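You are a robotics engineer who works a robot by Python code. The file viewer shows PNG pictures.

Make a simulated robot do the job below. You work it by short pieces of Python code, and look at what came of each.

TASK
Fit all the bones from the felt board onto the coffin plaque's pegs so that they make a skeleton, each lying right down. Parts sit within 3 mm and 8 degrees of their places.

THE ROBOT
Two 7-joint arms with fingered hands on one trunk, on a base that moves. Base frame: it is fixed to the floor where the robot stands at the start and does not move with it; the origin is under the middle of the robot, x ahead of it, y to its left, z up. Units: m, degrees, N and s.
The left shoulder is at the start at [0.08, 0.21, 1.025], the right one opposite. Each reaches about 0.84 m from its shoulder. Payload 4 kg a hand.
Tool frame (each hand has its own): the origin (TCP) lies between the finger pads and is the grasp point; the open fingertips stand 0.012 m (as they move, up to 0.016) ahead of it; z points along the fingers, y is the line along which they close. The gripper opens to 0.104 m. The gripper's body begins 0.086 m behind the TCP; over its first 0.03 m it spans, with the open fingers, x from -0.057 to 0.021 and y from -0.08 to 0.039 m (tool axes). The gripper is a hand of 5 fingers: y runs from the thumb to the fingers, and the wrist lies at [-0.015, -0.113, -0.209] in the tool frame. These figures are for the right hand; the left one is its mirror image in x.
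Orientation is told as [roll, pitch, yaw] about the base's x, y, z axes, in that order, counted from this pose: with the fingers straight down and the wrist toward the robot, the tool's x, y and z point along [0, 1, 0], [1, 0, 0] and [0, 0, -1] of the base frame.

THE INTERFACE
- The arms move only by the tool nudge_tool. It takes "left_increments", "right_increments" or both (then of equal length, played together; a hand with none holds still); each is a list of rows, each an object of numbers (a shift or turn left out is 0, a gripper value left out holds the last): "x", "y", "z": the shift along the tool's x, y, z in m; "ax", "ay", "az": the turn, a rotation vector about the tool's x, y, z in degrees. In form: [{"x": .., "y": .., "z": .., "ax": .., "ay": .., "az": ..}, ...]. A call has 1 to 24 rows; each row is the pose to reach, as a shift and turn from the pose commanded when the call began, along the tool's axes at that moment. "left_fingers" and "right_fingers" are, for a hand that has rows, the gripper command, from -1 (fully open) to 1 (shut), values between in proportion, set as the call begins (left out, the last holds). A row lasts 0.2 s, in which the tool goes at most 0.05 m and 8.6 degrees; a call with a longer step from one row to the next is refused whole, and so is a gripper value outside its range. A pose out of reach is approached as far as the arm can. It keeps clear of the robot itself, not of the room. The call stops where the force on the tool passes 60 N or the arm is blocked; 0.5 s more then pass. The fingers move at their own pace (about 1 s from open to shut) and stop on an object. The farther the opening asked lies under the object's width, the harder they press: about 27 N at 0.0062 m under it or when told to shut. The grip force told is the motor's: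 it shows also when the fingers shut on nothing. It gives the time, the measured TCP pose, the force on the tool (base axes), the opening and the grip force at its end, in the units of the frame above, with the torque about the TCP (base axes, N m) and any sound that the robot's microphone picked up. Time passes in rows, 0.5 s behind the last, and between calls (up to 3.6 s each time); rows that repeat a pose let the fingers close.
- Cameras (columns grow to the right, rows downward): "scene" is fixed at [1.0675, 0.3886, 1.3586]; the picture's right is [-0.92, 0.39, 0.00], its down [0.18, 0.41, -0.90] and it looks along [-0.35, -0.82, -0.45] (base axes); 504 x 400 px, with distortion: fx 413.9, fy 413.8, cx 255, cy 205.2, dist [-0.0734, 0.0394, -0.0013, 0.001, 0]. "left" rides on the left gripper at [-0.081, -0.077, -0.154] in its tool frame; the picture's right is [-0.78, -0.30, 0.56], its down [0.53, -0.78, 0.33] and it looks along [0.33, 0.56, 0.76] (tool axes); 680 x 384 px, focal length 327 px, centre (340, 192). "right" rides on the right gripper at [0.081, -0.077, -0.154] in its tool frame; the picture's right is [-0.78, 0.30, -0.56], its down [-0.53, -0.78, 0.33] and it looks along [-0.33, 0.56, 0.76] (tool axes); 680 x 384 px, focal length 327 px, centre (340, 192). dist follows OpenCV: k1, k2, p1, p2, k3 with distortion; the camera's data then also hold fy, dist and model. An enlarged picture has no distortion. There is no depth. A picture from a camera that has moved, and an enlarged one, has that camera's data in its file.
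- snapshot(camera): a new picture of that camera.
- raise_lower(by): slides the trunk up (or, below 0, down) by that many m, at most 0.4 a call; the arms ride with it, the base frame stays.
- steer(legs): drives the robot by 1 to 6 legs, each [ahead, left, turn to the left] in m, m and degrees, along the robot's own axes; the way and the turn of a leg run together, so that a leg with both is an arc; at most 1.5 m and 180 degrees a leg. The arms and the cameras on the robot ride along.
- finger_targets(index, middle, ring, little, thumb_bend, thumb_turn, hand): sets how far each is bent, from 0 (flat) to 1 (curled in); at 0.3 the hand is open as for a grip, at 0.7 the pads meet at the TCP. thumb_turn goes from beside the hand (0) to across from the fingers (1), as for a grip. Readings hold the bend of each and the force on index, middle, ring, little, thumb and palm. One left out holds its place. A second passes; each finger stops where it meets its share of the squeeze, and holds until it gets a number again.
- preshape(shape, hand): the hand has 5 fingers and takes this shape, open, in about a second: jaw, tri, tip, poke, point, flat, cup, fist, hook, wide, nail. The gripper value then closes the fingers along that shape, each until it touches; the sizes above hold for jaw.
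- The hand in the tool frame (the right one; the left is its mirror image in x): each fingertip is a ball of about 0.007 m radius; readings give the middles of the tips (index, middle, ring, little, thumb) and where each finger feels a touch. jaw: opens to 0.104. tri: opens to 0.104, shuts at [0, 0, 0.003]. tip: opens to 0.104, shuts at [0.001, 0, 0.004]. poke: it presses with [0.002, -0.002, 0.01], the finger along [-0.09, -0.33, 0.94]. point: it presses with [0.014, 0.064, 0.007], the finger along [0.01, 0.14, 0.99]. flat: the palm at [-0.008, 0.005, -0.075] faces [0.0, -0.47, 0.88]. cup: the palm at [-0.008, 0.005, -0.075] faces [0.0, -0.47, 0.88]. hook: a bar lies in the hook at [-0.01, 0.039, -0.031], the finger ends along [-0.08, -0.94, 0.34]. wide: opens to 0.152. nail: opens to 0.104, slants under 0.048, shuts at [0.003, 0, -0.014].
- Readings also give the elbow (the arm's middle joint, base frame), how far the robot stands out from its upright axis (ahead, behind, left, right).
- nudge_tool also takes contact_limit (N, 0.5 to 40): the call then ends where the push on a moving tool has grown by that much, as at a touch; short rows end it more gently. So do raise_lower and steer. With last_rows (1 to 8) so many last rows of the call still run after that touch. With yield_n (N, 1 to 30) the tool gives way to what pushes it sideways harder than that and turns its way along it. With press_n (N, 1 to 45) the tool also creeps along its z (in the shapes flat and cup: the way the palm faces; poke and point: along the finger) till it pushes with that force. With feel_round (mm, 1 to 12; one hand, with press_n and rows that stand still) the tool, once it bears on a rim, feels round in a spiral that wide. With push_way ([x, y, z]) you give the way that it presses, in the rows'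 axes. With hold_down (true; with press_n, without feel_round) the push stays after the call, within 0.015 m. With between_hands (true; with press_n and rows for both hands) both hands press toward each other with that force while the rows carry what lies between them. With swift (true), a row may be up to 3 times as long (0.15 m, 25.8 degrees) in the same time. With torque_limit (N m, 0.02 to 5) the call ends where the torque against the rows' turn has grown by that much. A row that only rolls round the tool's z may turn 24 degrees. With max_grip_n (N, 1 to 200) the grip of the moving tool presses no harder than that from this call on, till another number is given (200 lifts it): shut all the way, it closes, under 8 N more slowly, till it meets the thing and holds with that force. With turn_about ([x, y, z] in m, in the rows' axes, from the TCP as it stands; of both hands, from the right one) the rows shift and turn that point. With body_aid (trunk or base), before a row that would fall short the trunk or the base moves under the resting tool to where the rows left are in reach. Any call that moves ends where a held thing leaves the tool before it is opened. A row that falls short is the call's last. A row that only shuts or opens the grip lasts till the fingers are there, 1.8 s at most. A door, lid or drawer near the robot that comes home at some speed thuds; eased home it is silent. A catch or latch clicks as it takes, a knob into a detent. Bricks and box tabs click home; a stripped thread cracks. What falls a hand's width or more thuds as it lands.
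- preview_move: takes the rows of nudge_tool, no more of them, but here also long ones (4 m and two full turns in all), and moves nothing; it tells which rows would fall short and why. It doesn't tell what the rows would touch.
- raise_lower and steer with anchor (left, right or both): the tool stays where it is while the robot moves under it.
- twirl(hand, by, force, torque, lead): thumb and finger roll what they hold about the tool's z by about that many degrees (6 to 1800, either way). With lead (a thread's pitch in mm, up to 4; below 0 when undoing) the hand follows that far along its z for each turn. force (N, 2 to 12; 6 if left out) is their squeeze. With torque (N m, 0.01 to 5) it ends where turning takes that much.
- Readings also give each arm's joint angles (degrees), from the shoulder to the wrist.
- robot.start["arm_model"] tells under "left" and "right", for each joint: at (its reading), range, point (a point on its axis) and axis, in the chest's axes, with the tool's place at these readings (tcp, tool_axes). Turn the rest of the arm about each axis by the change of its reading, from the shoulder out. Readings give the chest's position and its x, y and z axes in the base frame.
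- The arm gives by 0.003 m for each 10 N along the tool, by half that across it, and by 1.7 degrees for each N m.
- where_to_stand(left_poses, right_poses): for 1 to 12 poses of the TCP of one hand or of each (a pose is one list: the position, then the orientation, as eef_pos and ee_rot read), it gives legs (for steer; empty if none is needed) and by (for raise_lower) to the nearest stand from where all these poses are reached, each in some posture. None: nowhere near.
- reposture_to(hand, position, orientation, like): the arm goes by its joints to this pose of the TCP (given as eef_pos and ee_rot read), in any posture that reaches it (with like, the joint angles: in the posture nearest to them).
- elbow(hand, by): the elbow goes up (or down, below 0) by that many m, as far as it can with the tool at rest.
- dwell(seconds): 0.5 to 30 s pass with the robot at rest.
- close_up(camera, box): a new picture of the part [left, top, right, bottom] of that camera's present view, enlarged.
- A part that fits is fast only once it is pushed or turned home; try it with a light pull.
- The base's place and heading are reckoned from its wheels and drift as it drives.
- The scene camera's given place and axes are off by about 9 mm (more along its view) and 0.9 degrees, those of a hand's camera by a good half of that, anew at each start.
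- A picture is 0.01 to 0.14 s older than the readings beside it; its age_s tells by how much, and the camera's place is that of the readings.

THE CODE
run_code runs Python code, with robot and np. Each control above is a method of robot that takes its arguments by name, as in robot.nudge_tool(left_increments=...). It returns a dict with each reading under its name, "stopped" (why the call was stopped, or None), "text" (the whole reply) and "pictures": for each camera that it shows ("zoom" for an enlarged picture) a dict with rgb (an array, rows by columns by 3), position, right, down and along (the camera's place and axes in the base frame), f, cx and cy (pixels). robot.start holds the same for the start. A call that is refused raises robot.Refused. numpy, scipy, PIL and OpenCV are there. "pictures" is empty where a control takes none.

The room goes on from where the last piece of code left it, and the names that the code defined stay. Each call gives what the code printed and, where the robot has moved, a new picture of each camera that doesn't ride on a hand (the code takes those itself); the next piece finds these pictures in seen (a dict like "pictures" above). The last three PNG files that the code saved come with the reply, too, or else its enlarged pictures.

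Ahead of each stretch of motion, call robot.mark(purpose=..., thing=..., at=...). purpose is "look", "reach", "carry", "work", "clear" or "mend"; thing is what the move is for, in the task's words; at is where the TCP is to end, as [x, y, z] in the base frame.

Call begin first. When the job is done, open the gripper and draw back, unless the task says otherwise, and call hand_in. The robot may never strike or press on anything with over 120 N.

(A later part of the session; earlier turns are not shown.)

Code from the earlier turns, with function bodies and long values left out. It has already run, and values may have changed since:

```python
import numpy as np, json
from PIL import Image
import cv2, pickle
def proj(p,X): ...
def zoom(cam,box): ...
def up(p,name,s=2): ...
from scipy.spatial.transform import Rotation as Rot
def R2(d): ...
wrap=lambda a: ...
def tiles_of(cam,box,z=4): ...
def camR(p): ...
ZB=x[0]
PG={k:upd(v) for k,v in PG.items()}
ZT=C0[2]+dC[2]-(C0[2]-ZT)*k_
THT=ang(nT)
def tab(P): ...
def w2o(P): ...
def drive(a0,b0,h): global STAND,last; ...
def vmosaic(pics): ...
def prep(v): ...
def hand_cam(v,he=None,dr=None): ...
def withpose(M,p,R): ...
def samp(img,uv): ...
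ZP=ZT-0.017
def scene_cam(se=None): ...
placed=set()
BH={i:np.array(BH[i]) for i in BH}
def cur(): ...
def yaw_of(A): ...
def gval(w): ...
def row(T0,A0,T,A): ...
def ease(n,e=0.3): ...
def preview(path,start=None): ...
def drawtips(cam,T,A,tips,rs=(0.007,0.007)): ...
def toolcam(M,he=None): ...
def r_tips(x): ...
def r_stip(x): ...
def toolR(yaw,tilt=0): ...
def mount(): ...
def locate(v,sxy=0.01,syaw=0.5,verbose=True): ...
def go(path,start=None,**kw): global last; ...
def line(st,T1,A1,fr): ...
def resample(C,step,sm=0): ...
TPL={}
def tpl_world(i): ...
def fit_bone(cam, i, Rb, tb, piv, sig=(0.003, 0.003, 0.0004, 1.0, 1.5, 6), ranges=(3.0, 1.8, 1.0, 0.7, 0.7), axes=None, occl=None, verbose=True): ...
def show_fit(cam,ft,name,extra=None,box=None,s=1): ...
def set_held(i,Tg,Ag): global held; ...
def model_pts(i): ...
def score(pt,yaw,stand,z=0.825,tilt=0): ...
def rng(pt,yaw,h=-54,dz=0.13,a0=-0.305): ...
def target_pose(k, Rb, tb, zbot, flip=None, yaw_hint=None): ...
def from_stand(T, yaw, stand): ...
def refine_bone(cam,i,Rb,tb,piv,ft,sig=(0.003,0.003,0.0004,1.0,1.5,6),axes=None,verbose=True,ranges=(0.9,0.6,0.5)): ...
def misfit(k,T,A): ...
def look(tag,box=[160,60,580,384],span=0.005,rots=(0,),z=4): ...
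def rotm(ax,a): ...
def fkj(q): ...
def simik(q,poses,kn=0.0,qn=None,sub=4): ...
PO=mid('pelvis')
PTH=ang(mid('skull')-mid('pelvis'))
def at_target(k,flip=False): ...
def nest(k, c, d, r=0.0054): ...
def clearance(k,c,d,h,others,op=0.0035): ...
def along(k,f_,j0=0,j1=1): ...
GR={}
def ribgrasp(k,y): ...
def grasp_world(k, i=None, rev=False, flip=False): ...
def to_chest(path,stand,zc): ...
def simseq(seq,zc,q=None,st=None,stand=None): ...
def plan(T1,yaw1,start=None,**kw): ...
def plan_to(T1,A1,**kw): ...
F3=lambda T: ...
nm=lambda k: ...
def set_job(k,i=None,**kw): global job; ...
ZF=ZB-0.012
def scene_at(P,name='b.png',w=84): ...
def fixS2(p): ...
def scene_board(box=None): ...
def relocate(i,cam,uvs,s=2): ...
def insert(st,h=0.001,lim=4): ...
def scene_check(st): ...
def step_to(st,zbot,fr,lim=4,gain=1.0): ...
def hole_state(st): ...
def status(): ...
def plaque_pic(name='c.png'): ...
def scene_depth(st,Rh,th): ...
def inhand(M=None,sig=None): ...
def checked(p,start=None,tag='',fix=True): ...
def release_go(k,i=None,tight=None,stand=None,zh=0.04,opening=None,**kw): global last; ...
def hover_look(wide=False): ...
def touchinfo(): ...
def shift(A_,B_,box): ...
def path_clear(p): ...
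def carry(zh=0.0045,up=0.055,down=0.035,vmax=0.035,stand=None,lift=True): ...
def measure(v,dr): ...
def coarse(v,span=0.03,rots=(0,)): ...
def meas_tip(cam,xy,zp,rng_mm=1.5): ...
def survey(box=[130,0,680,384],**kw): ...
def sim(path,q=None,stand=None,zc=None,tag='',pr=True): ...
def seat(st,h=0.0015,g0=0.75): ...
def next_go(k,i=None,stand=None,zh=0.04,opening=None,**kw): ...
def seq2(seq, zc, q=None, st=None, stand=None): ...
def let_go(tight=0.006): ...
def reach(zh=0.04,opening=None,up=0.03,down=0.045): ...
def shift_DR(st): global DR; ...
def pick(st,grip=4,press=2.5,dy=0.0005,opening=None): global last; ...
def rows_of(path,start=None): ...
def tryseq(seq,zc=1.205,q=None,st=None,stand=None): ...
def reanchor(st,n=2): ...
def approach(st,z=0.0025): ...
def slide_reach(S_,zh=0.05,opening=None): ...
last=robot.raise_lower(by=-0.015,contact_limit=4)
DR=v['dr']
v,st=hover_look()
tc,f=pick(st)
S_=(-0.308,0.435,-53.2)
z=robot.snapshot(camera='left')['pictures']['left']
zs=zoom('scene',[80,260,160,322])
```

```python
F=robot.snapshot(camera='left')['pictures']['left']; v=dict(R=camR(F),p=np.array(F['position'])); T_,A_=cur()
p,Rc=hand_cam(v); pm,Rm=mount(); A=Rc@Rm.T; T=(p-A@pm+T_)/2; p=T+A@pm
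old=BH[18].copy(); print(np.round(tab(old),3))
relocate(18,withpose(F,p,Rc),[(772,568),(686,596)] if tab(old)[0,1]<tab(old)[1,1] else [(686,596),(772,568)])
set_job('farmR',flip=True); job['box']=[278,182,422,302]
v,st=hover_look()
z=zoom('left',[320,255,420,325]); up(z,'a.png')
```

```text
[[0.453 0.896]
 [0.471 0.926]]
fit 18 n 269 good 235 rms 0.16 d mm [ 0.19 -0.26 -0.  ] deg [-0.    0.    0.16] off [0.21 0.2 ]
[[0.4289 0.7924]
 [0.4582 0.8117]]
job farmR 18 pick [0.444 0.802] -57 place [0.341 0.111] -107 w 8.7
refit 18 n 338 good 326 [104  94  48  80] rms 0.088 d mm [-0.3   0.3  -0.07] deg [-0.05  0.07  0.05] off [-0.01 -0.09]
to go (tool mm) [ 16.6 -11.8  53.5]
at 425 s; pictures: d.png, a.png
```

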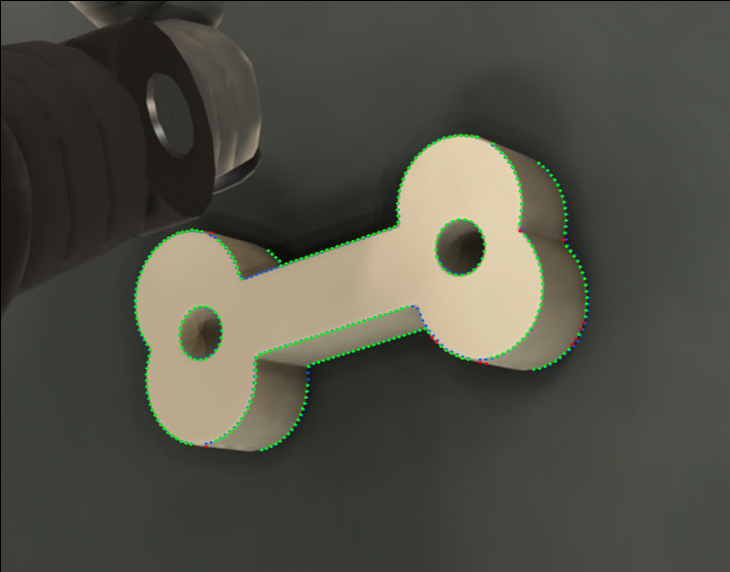

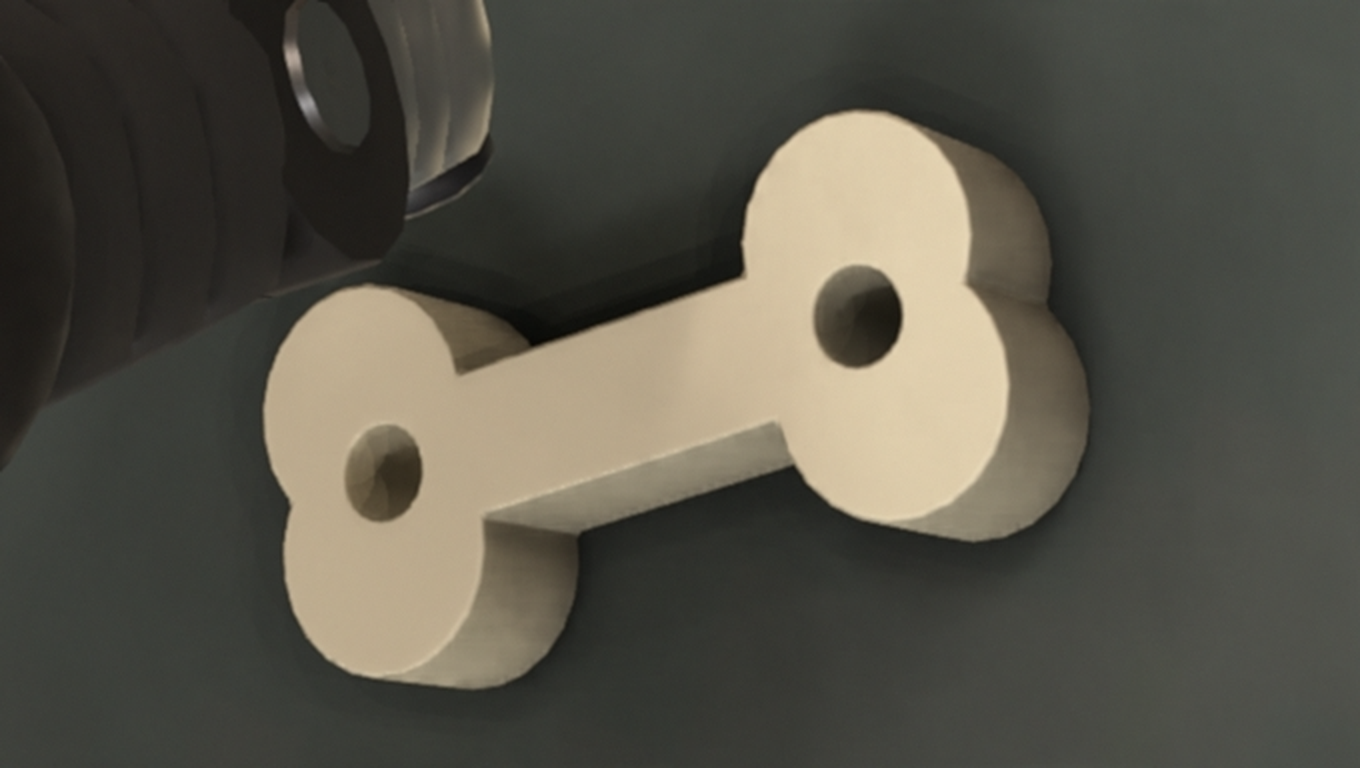

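```python
from scipy import ndimage as ndi
def bone_frame(i):
    H=TPL[i]['H']; c=H[:2].mean(0); u=(H[1]-H[0])/np.linalg.norm(H[1]-H[0]); return c,u,np.array([-u[1],u[0]])
def top_tex(cam,i,R,t,res=0.0001,L=0.032,Wd=0.014,s1=3,s2=22):
    c,u,w=bone_frame(i); gx=np.arange(-L,L,res); gy=np.arange(-Wd,Wd,res); X,Y=np.meshgrid(gx,gy[::-1]); P=c+X[...,None]*u+Y[...,None]*w
    im=samp(cam['rgb'].astype(np.float32),proj(cam,np.concatenate([P,np.zeros(X.shape+(1,))],-1)@R.T+t)).mean(2)
    m=np.zeros(X.shape,np.uint8); q=TPL[i]['P']-c; cv2.fillPoly(m,[np.int32(np.c_[(q@u+L)/res,(Wd-q@w)/res])],1)
    for h in TPL[i]['H']: cv2.circle(m,(int(((h-c)@u+L)/res),int((Wd-(h-c)@w)/res)),int(0.003/res),0,-1)
    m=cv2.erode(m,np.ones((15,15),np.uint8)).astype(bool)&(im>0.6*np.median(im[m>0])); lg=np.log(np.maximum(im,1)); mf=m.astype(float)
    g=lambda s: ndi.gaussian_filter(lg*mf,s)/np.maximum(ndi.gaussian_filter(mf,s),1e-3)
    return (g(s1)-g(s2))*m,m,im
def avg_pic(cam,box,n=6,z=6):
    Ms=[vmosaic(tiles_of(cam,box,z)) for _ in range(n)]; M=dict(Ms[0]); M['rgb']=np.mean([m_['rgb'].astype(np.float32) for m_ in Ms],0); return M
before=top_tex(tc,18,held['R'],held['t'])
M=avg_pic('left',[320,255,420,325]); cam=withpose(M,st[0]+st[1]@pm,st[1]@Rm); R_,t_=tpl_world(18); Rb=np.eye(3); Rb[:2,:2]=R_
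after=top_tex(cam,18,Rb,np.r_[t_,ZB])
viz=lambda d: np.clip(128+d*6000,0,255).astype(np.uint8)
Image.fromarray(np.vstack([np.hstack([viz(x[0]),np.clip(x[2],0,255).astype(np.uint8)]) for x in (before,after)])).save('a.png')
```

```text
at 425 s; pictures: a.png
```

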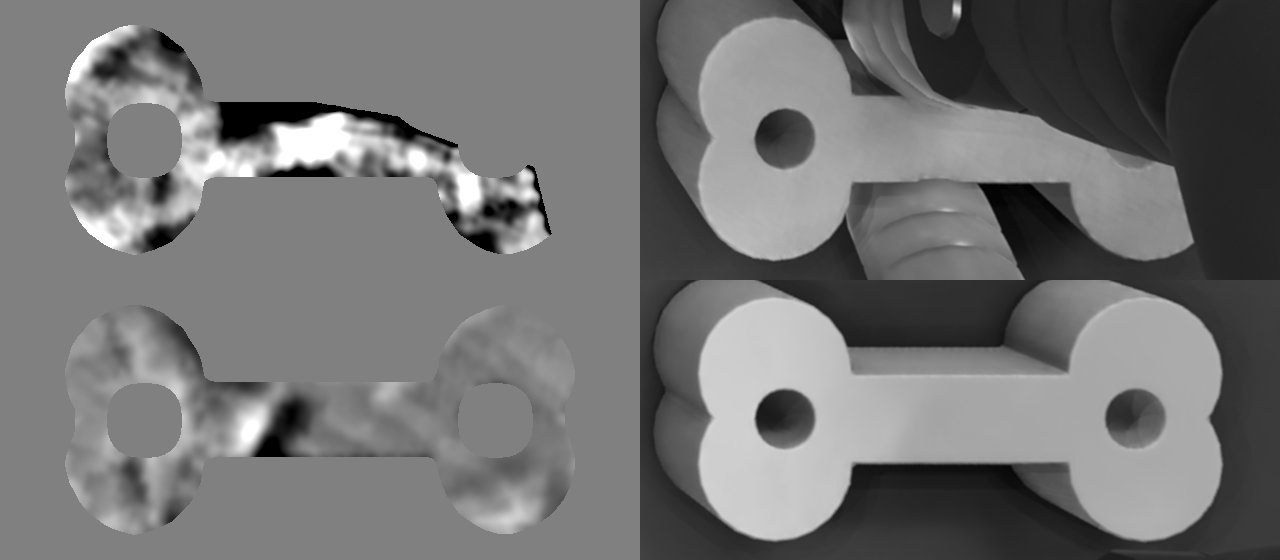

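```python
robot.mark(purpose='mend',thing=nm('farmR'),at=F3(np.r_[job['pk'],ZF+0.012]))
go(line(st,np.r_[job['pk'],ZF+0.03],toolR(job['py']),[(.3,.1),(.7,.45),(.95,.85),(1,1)]),start=st,left_fingers=gval(job['w']+0.014))
v,st=hover_look(); Image.open('d.png').save('a.png')
print(last['left_fingertips'][0],last['left_fingertips'][4])
```

```text
t 426.7 tab [0.4422 0.803  0.8394] yaw -56.1 F [-0.2, 0.7, -0.2] gap 0.0238 grip 0.0 elb [0.11 0.81 1.  ] 
refit 18 n 275 good 262 [88 73 48 53] rms 0.099 d mm [-1.24  0.6  -0.08] deg [-0.05  0.07  0.02] off [-0.08 -0.08]
to go (tool mm) [ 0.1  0.1 17.6]
[-0.0003, 0.0182, 0.0041] [0.0003, -0.019, 0.0029]
at 427 s; pictures: scene, d.png, a.png
```

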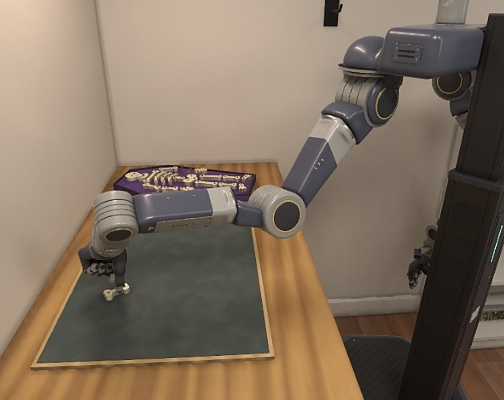

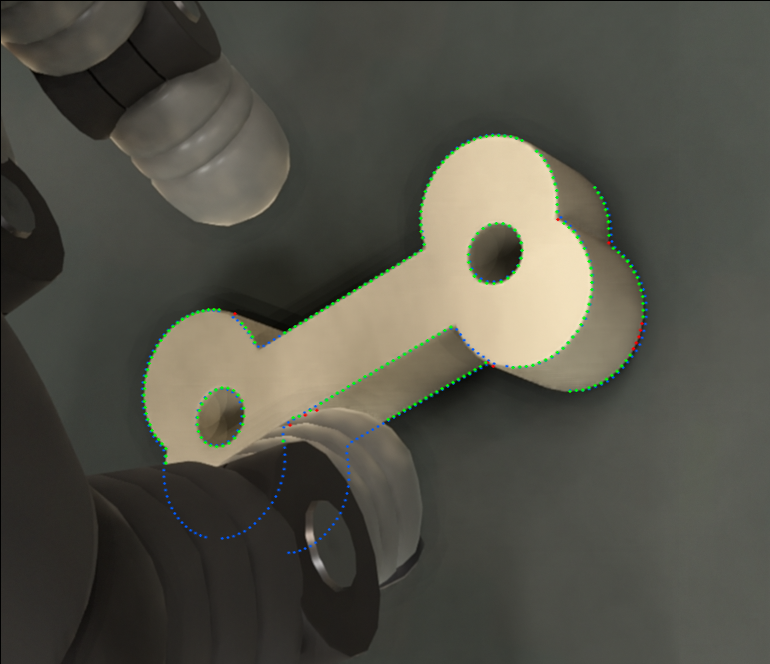

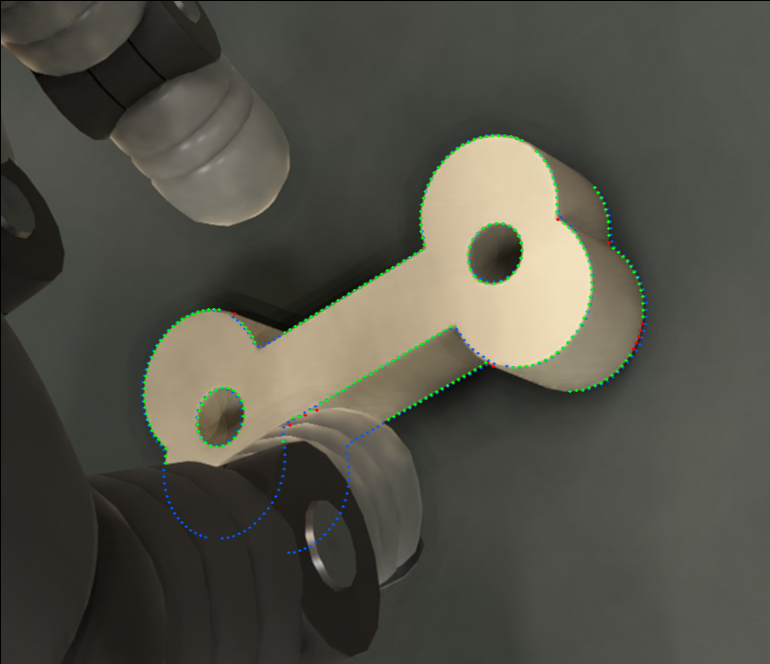

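```python
job['pk']=job['pk']+toolR(job['py'])[:2,0]*0.0008
tc,f=pick(st,grip=3); Image.open('d.png').save('a.png')
scene_at(np.r_[job['pk'],ZF+0.015],'b.png',w=50)
```

```text
t 427.8 tab [0.4456 0.8027 0.8228] yaw -56.6 F [-1.0, -0.5, -0.4] gap 0.0238 grip 0.1 elb [0.11 0.81 1.  ] 
t 428.6 tab [0.4444 0.8029 0.82  ] yaw -56.6 F [-0.8, -0.1, 0.9] gap 0.0239 grip 0.1 elb [0.11 0.81 1.  ] 
  forces [0.0, 0.1, 0.0, 0.0, 1.4, 0.0] touch ['left_touch: [-, -, -, -, [-0.0038, -0.0217, 0.0118]]'] tips [-0.0003, 0.0182, 0.0041] [0.0003, -0.019, 0.0029]
t 430.3 tab [0.4431 0.8029 0.8234] yaw -56.6 F [-0.5, 1.6, 2.4] gap 0.0027 grip 3.1 elb [0.11 0.81 1.  ] 
  forces [3.6, 0.0, 0.1, 0.1, 6.6, 0.1] touch ['left_touch: [[-0.0013, 0.0031, 0.0036], -, -, -, [-0.0002, -0.0115, 0.008]]'] tips [-0.0008, 0.0073, 0.0039] [0.0001, -0.013, 0.0044]
refit 18 n 191 good 183 [56 57 27 43] rms 0.083 d mm [-0.44 -1.75  0.26] deg [-0.48 -0.18  2.73] off [-0.06 -0.06]
at 430 s; pictures: scene, d.png, a.png, b.png
```

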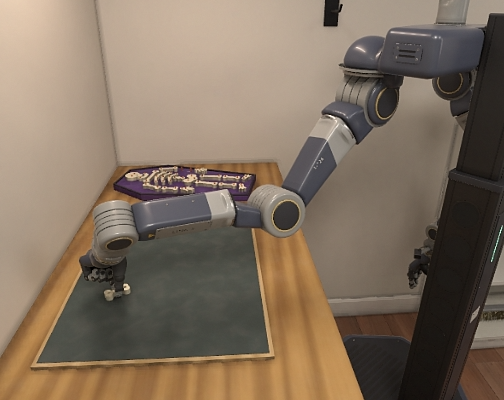

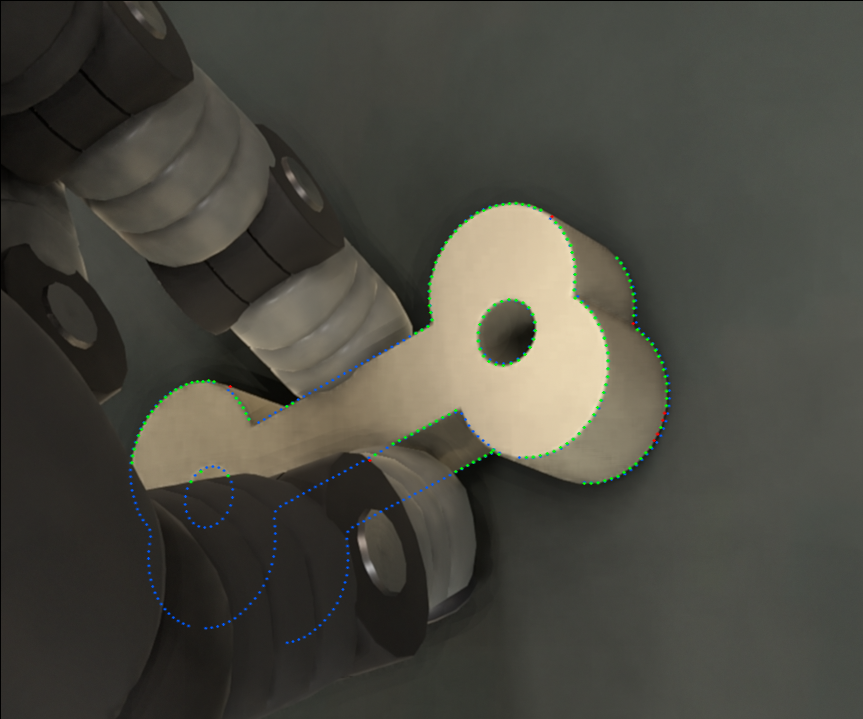

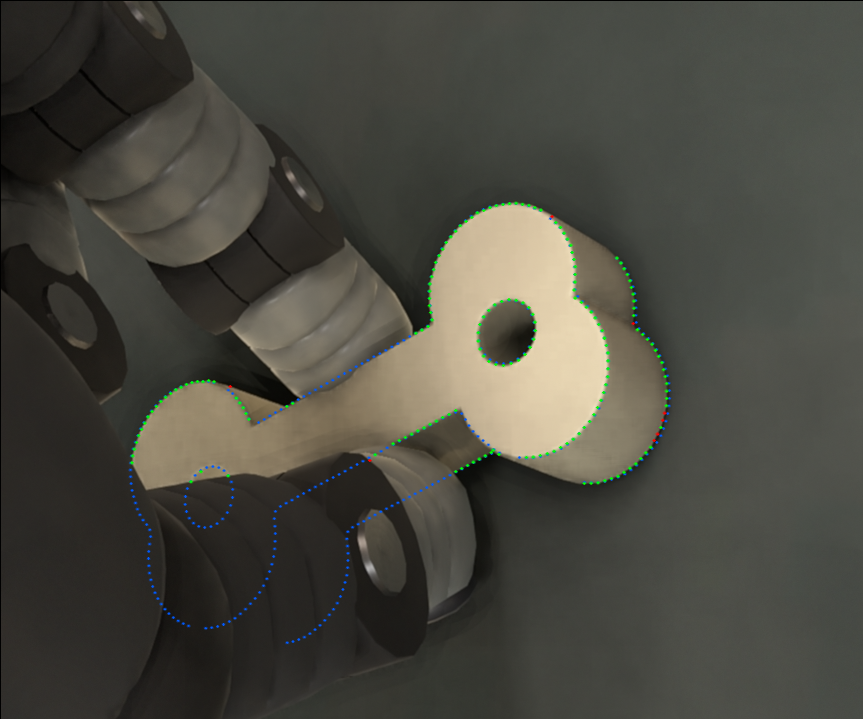

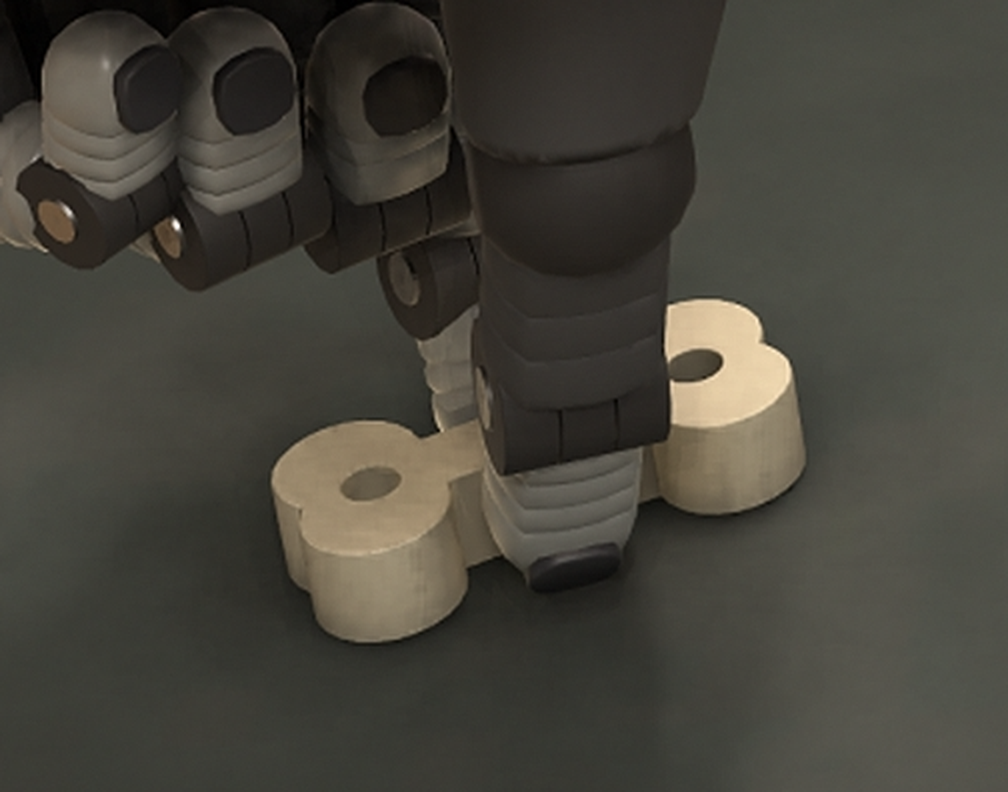

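```python
t_pick=held['t'].copy(); T0,A0_=cur()
robot.mark(purpose='carry',thing=nm('farmR')+' to its pegs',at=F3(np.r_[job['pl'],ZP+0.014]))
go([(T0+[0,0,0.004],A0_),(T0+[0,0,0.010],A0_),(T0+[0,0,0.015],A0_)]); touchinfo()
for _ in range(2):
    tc,f=inhand(); print(np.round((held['t']-t_pick)*1000,2))
show_fit(tc,f,'a.png')
scene_at(np.r_[job['pk'],ZF+0.028],'b.png',w=50)
```

```text
t 431.3 tab [0.4445 0.8027 0.8372] yaw -56.6 F [-0.2, 1.4, -0.3] gap 0.0025 grip 3.3 elb [0.11 0.81 1.  ] 
  forces [4.1, 0.0, 0.1, 0.0, 4.2, 0.0] touch ['left_touch: [[-0.0013, 0.003, 0.0044], -, -, -, [0.0006, -0.0054, 0.0043]]'] tips [-0.0008, 0.0073, 0.0039] [0.0006, -0.0126, 0.003]
refit 18 n 190 good 180 [56 56 26 42] rms 0.088 d mm [-0.31 -1.47  0.24] deg [0.17 0.1  4.25] off [-0.08 -0.07]
[ 0.13  0.3  -0.02]
refit 18 n 191 good 182 [56 57 27 42] rms 0.089 d mm [-0.31 -1.47  0.24] deg [0.18 0.1  4.25] off [-0.08 -0.07]
[ 0.13  0.3  -0.02]
at 431 s; pictures: scene, a.png, b.png
```

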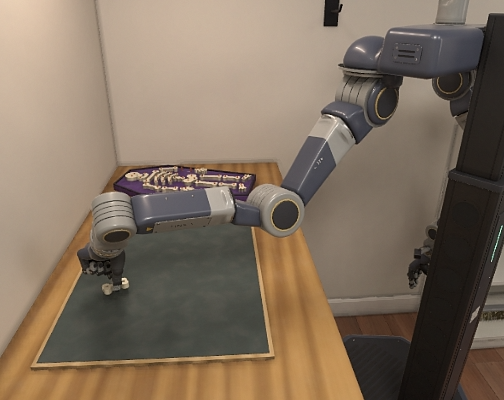

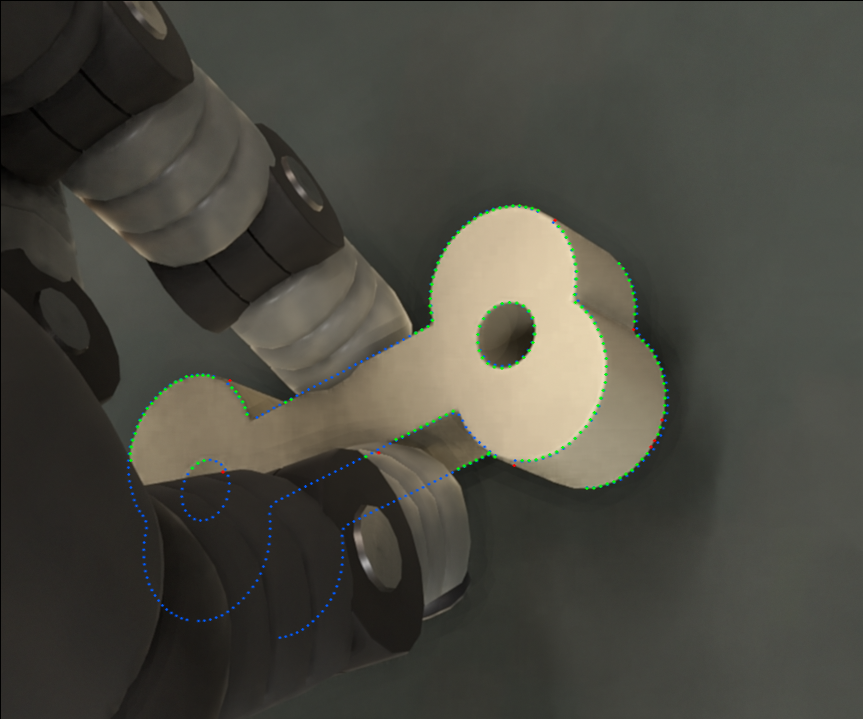

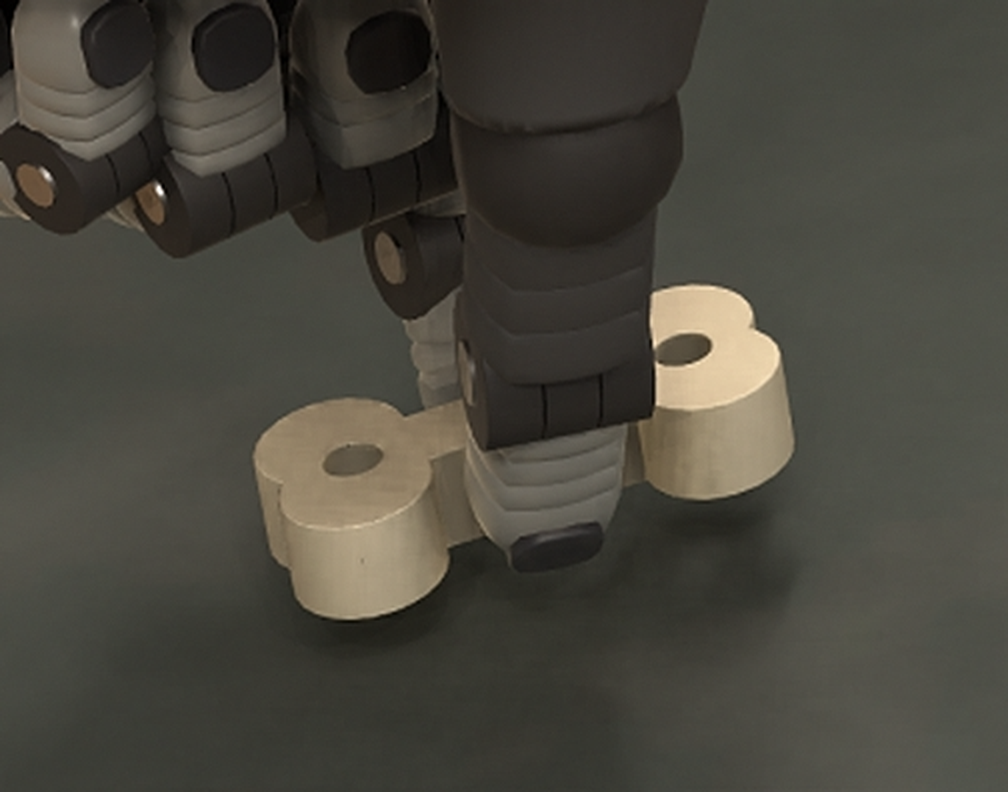

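```python
S_=(-0.308,0.435,-53.2)
Tp,Ap,fl=target_pose(job['k'],held['R'],held['t'],ZT+0.0045,flip=True); held['flip']=fl
T1,y1=from_stand(Tp+[0,0,0.02],yaw_of(Ap),S_)
p=plan(T1,y1,up=0.012,vmax=0.024); print(len(p),[(round(tab(T_)[1],2),round(T_[2],3)) for T_,_ in p[::3]])
go(checked(p)); touchinfo()
if last['stopped']: raise RuntimeError('stopped')
tc,f=inhand(); show_fit(tc,f,'a.png'); print(np.round((held['t']-t_pick)*1000,2))
scene_at(cur()[0],'b.png',w=60)
```

```text
23 [(np.float64(0.8), np.float64(0.844)), (np.float64(0.73), np.float64(0.851)), (np.float64(0.66), np.float64(0.856)), (np.float64(0.59), np.float64(0.859)), (np.float64(0.52), np.float64(0.863)), (np.float64(0.45), np.float64(0.866)), (np.float64(0.38), np.float64(0.87)), (np.float64(0.32), np.float64(0.873))]
                 n23 err 0/0 elbclr 0.157 elb b 0.60 minmarg 24 j6 q [30, 63, -24, 34, 56, -79, -68]
aim fix mm [ 0.4  0.4 -0.6]
t 433.1 tab [0.4234 0.7009 0.8521] yaw -66.2 F [-0.3, 1.0, -0.2] gap 0.0002 grip 3.3 elb [0.1  0.77 0.97] STOP stopped in row 7 (left hand): the held thing left the tool; the comman
  forces [0.0, 0.0, 0.1, 0.0, 0.1, 0.1] touch [] tips [-0.0023, 0.0038, 0.004] [0.0001, -0.0078, 0.0026]
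Traceback (most recent call last):
  File "code154", line 6, in <module>
    if last['stopped']: raise RuntimeError('stopped')
                        ^^^^^^^^^^^^^^^^^^^^^^^^^^^^^
RuntimeError: stopped
at 433 s; pictures: scene
```

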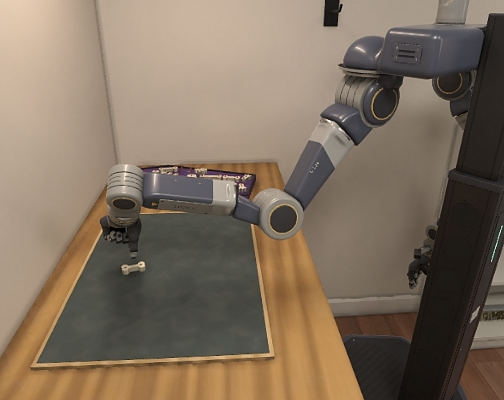

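```python
F=robot.snapshot(camera='left')['pictures']['left']; Image.fromarray(F['rgb']).resize((1360,768),Image.LANCZOS).save('a.png')
scene_at(cur()[0]-[0,0,0.025],'b.png',w=60); print(last['text'][:700])
```

```text
clock: 433.1
left_eef_pos: [1.0051, -0.4765, 0.8521]
left_ee_rot: [0.0, -1.2, -85.8]
left_ft_force: [-0.3, 1.0, -0.2]
left_torque: [0.0, 0.0, -0.01]
left_finger_gap: 0.0002
left_grasp_force: 3.3
left_shape: tip
left_bend: [0.68, 0.93, 0.95, 0.96, 0.7, 1.0]
left_finger forces: [0.0, 0.0, 0.1, 0.0, 0.1, 0.1]
left_fingertips: [[-0.0023, 0.0038, 0.004], [0.0086, -0.0045, -0.0469], [0.0256, -0.0071, -0.0563], [0.0356, -0.0074, -0.0616], [0.0001, -0.0078, 0.0026]]
left_joint angles: [74.8, 47.8, -14.8, 56.0, 47.9, -90.9, -70.7]
left_elbow: [0.7269, -0.2991, 0.9738]
right_eef_pos: [0.0446, -0.4436, 0.4712]
right_ee_rot: [-7.5, 26.4, -81.5]
right_ft_force: [-0.7, -0.3, -0.4]
right_torque: [0.02, 0.0
at 433 s; pictures: a.png, b.png
```

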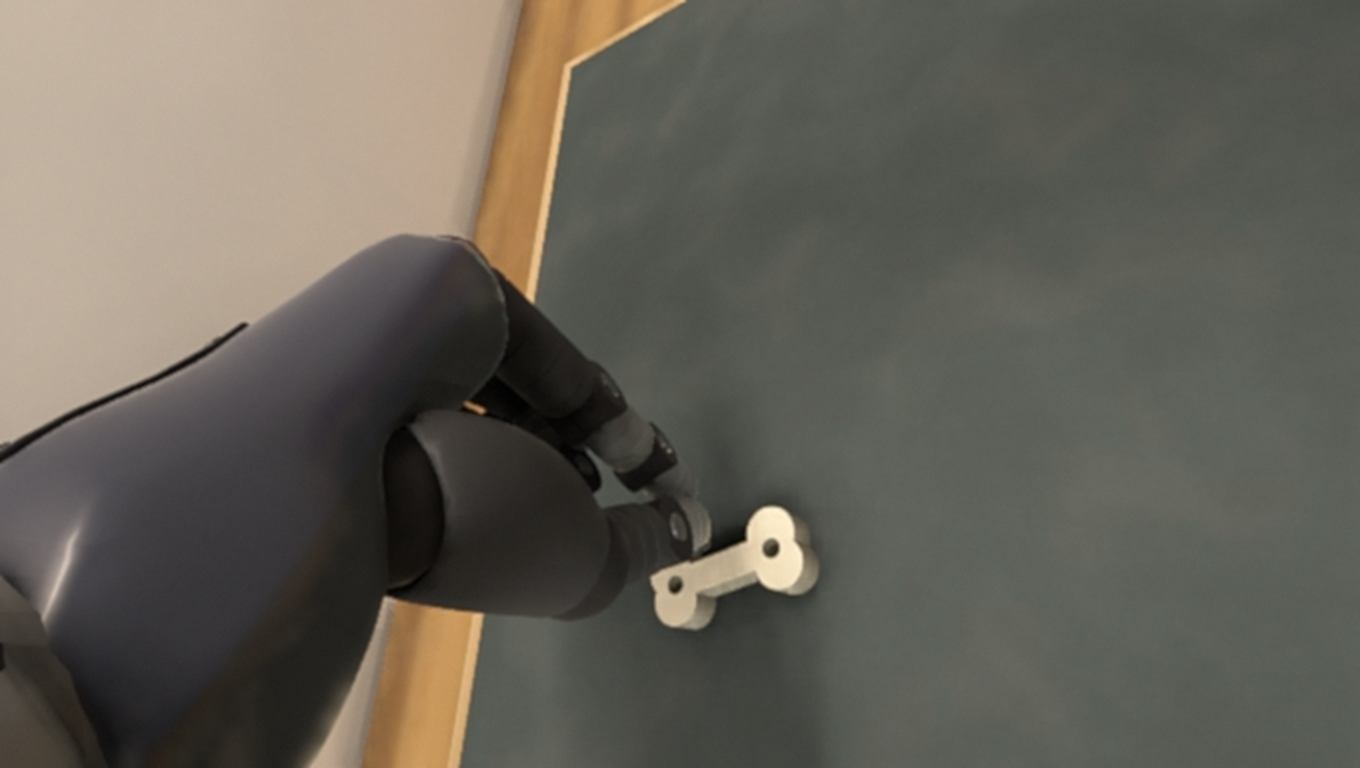

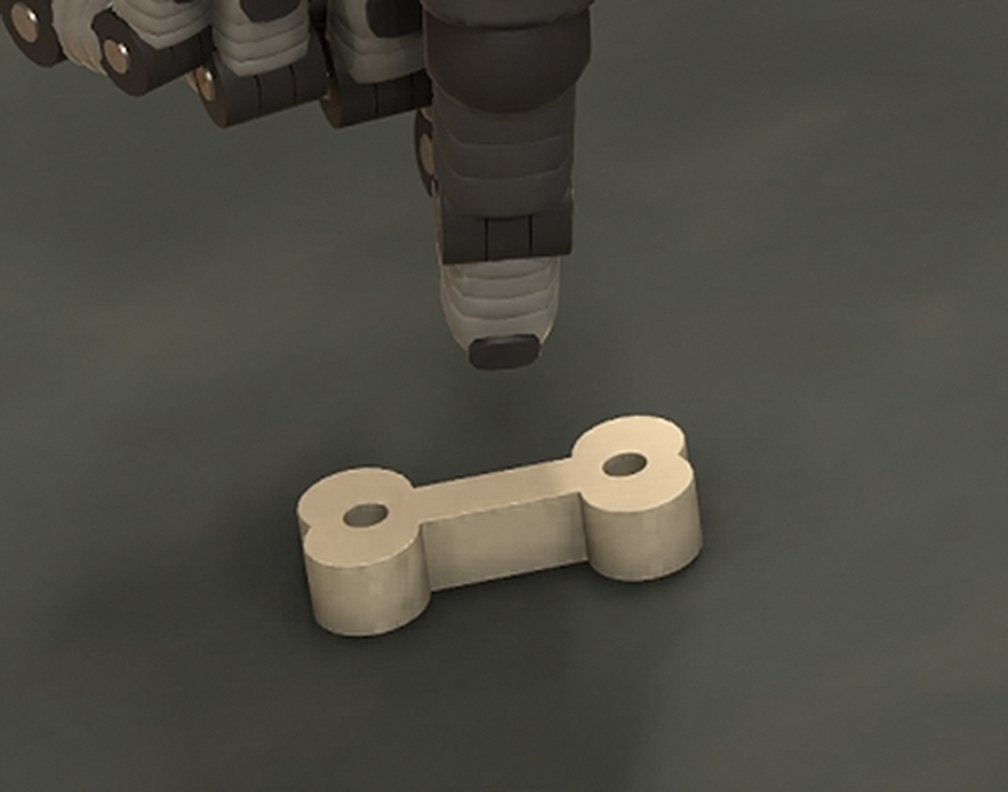

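```python
v=dict(R=camR(F),p=np.array(F['position'])); T_,A_=cur()
p,Rc=hand_cam(v); pm,Rm=mount(); A=Rc@Rm.T; T=(p-A@pm+T_)/2; p=T+A@pm
relocate(18,withpose(F,p,Rc),[(770,547),(675,584)])
pg=np.array([R2(-PTH)@(q-PO) for q in PG['farmR']]); print(pg)
c,u,w=bone_frame(18); q=TPL[18]['P']-c; xy=np.c_[q@u,q@w]
for sx in (1,-1):
    for sy in (1,-1):
        s=xy[(xy[:,0]*sx>0.0115)&(xy[:,1]*sy>0.0052)]; A3=np.c_[2*s,np.ones(len(s))]; sol=np.linalg.lstsq(A3,(s**2).sum(1),rcond=None)[0]; print(sx,sy,np.round(sol[:2]*1000,2),round(np.sqrt(sol[2]+sol[:2]@sol[:2])*1000,2))
GR0=GR['farmR']
for e in (0,1):
    GR['farmR']=(pg[e],GR0[1]); pk,py,pl,ly,w_=grasp_world('farmR',flip=True)
    print(e,np.round(tab(pk),4),round(wrap(py-THT)),np.round(tab(pl),4),round(wrap(ly-THT)),w_,[clearance('farmR',*GR['farmR'],h,placed) for h in (0.002,0.005)], np.round(nest('farmR',*GR['farmR']),4).tolist())
    r,t_=tryseq([('farmR',dict(flip=True),None,0.43)],zc=last['chest position'][2]); print(t_)
```

```text
fit 18 n 213 good 183 rms 0.149 d mm [ 0.01  0.07 -0.  ] deg [ 0.    0.   -0.26] off [0.21 0.18]
[[0.4058 0.7111]
 [0.4396 0.7207]]
[[ 0.0575031  -0.09216683]
 [ 0.02255822 -0.08971784]]
1 1 [18.55  4.54] 7.65
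1 -1 [18.62 -4.56] 7.59
-1 1 [-18.66   4.71] 7.52
-1 -1 [-18.48  -4.57] 7.57
0 [0.4396 0.7207] -74 [0.3575 0.1055] -107 0.024299999999997563 [(np.float64(9.6), 'bone uarmR'), (np.float64(9.7), 'bone uarmR')] [[0.0563, -0.1097], [0.0587, -0.0747]]
farmR pick -74 @0.63 n6 err 0/0 elbclr 0.168 elb b 0.78 minmarg 18 j6 q [74, 55, -15, 38, 50, -88, -85]
   place pre     n14 err 0/0 elbclr 0.184 elb b 0.59 minmarg 20 j6 q [29, 68, -22, 26, 57, -81, -75]
   place -107 @0.43 n3 err 0/0 elbclr 0.245 elb b 0.38 minmarg 16 j4 q [28, 67, -21, 18, 57, -75, -82]

1 [0.4059 0.7111] -74 [0.3239 0.1156] -107 0.02409999999999755 [(np.float64(14.9), 'bone handR'), (np.float64(15.0), 'bone handR')] [[0.0213, -0.1072], [0.0238, -0.0724]]
farmR pick -74 @0.63 n6 err 0/0 elbclr 0.160 elb b 0.78 minmarg 15 j6 q [76, 47, -16, 52, 50, -92, -81]
   place pre     n14 err 0/0 elbclr 0.160 elb b 0.62 minmarg 17 j6 q [33, 59, -24, 43, 56, -85, -67]
   place -107 @0.43 n3 err 0/0 elbclr 0.200 elb b 0.41 minmarg 31 j6 q [32, 57, -24, 38, 56, -79, -73]
at 433 s; pictures: none, as the robot has not moved
```

```python
ax=(pg[0]-pg[1])/np.linalg.norm(pg[0]-pg[1]); GR['farmR']=(pg.mean(0)+ax*0.0182,GR0[1])
set_job('farmR',flip=True); job['pk']=job['pk']+toolR(job['py'])[:2,0]*0.0003; job['box']=[295,180,455,300]
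v,st=hover_look()
robot.mark(purpose='mend',thing=nm('farmR'),at=F3(np.r_[job['pk'],ZF+0.012]))
go(line(st,np.r_[job['pk'],ZF+0.03],toolR(job['py']),[(.3,.05),(.7,.3),(.95,.75),(1,1)]),start=st,left_fingers=gval(job['w']+0.012))
v,st=hover_look(); print(last['left_fingertips'][0],last['left_fingertips'][4])
```

```text
job farmR 18 pick [0.44  0.721] -74 place [0.358 0.105] -107 w 24.3
refit 18 n 317 good 310 [91 89 48 82] rms 0.09 d mm [-0.17  0.41 -0.05] deg [-0.04  0.03  0.05] off [ 0.   -0.08]
to go (tool mm) [ 23.7 -12.2  29.5]
t 434.2 tab [0.4394 0.7227 0.8376] yaw -73.4 F [0.1, -0.3, -0.5] gap 0.036 grip 0.1 elb [0.12 0.78 1.  ] 
refit 18 n 342 good 334 [107  91  48  88] rms 0.089 d mm [-1.15  1.45 -0.08] deg [-0.05  0.05  0.04] off [-0.06 -0.07]
to go (tool mm) [-0.1 -0.6 16.7]
[0.0003, 0.0253, 0.0043] [-0.0001, -0.0262, 0.0029]
at 434 s; pictures: scene, d.png
```

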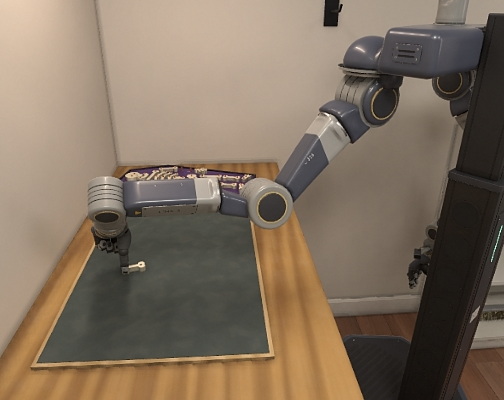

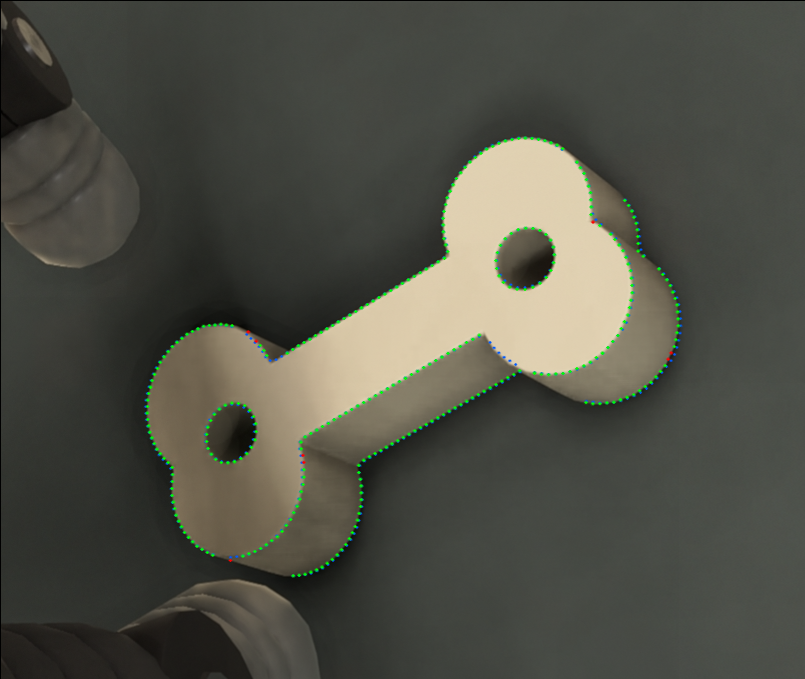

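```python
Ag=toolR(job['py']); Tg=np.r_[job['pk'],ZF+0.0125]+Ag[:,1]*0.0005
go(line(st,Tg+[0,0,0.0012],Ag,[(.6,.2),(1,.6),(1,.9),(1,1)]),start=st); touchinfo()
v,st=hover_look(); print(np.round(Rot.from_matrix(st[1].T@Ag).as_rotvec(degrees=True),2))
```

```text
t 435.2 tab [0.4409 0.7223 0.8235] yaw -73.9 F [-0.1, -0.5, 0.1] gap 0.0365 grip 0.1 elb [0.13 0.78 1.  ] 
  forces [0.0, 0.0, 0.1, 0.0, 0.0, 0.0] touch [] tips [0.0003, 0.0253, 0.0043] [-0.0001, -0.0262, 0.0029]
refit 18 n 342 good 318 [108  82  46  82] rms 0.106 d mm [-0.33  1.49 -0.12] deg [-0.06  0.08  0.  ] off [-0.11 -0.05]
to go (tool mm) [-1.3 -0.4  2.3]
[ 0.04 -0.11 -0.02]
at 435 s; pictures: scene, d.png
```

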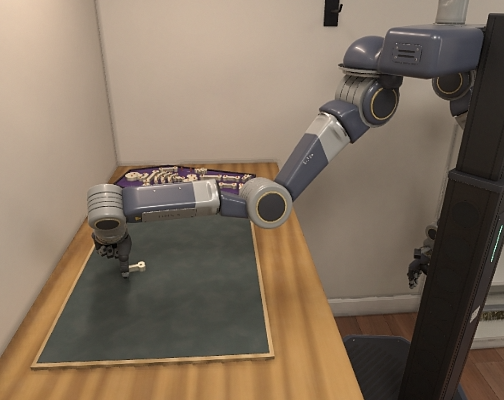

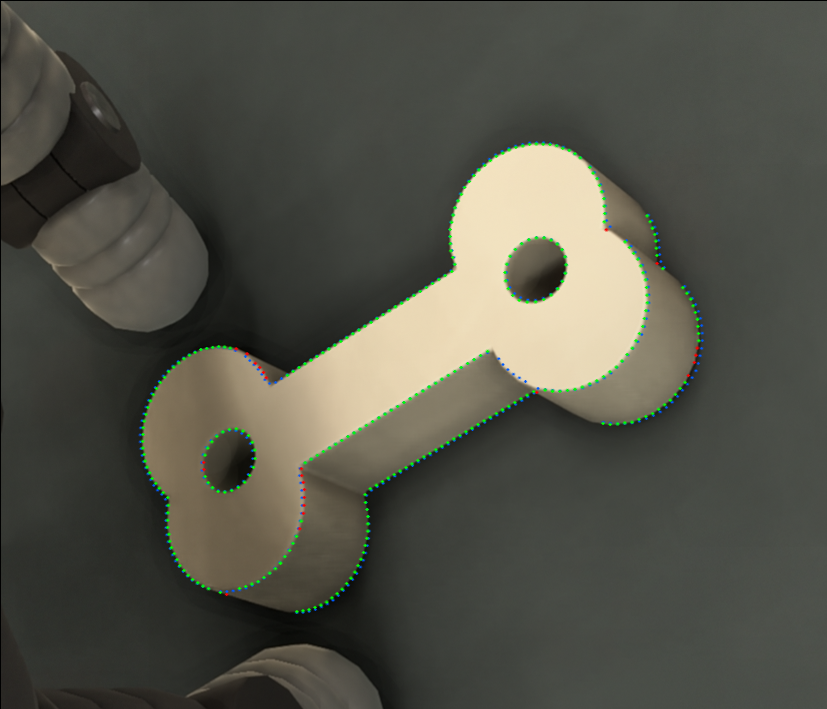

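```python
last=robot.nudge_tool(left_increments=[dict(x=-0.0011)]*3,press_n=2.5); status(); touchinfo()
v,st=hover_look()
e_=st[1].T@(np.r_[job['pk'],ZF+0.0122]-st[0])
if abs(e_[0])<0.0012:
    last=robot.nudge_tool(left_increments=[{}],left_fingers=1,max_grip_n=4.5,press_n=2.5); status(); touchinfo()
    set_held(job['i'],np.r_[st[0][:2],ZF+0.0125],Ag); held['box']=job['box']
    tc,f=inhand(); show_fit(tc,f,'d.png'); print(np.round((np.c_[TPL[18]['H'],[0,0]]@held['R'].T+held['t'])*1000,2))
    scene_at(np.r_[job['pk'],ZF+0.015],'b.png',w=50)
```

```text
t 436.1 tab [0.4403 0.7222 0.8209] yaw -73.9 F [0.1, -0.6, 1.3] gap 0.0365 grip 0.1 elb [0.13 0.78 1.  ] 
  forces [0.0, 0.0, 0.1, 0.0, 1.3, 0.1] touch ['left_touch: [-, -, -, -, [-0.0044, -0.03, 0.011]]'] tips [0.0003, 0.0253, 0.0043] [-0.0001, -0.0262, 0.0029]
refit 18 n 342 good 316 [108  81  46  81] rms 0.106 d mm [-0.14  1.11 -0.12] deg [-0.07  0.08  0.04] off [-0.1  -0.05]
to go (tool mm) [-0.2 -0.5 -0.1]
t 437.6 tab [0.4402 0.7224 0.821 ] yaw -73.9 F [-0.3, 0.4, 2.0] gap 0.0184 grip 4.3 elb [0.13 0.78 1.  ] 
  forces [4.5, 0.0, 0.0, 0.0, 5.0, 0.0] touch ['left_touch: [[-0.0004, 0.0117, 0.0042], -, -, -, [0.0006, -0.012, 0.0038]]'] tips [-0.0004, 0.0166, 0.0037] [0.0002, -0.0179, 0.0031]
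refit 18 n 313 good 306 [96 85 48 77] rms 0.086 d mm [0.15 0.46 0.43] deg [ 0.28 -0.04  0.18] off [-0.05 -0.06]
[[-36.06  -0.22   0.89]
 [ -0.95  -0.11   0.91]]
at 438 s; pictures: scene, d.png, b.png
```

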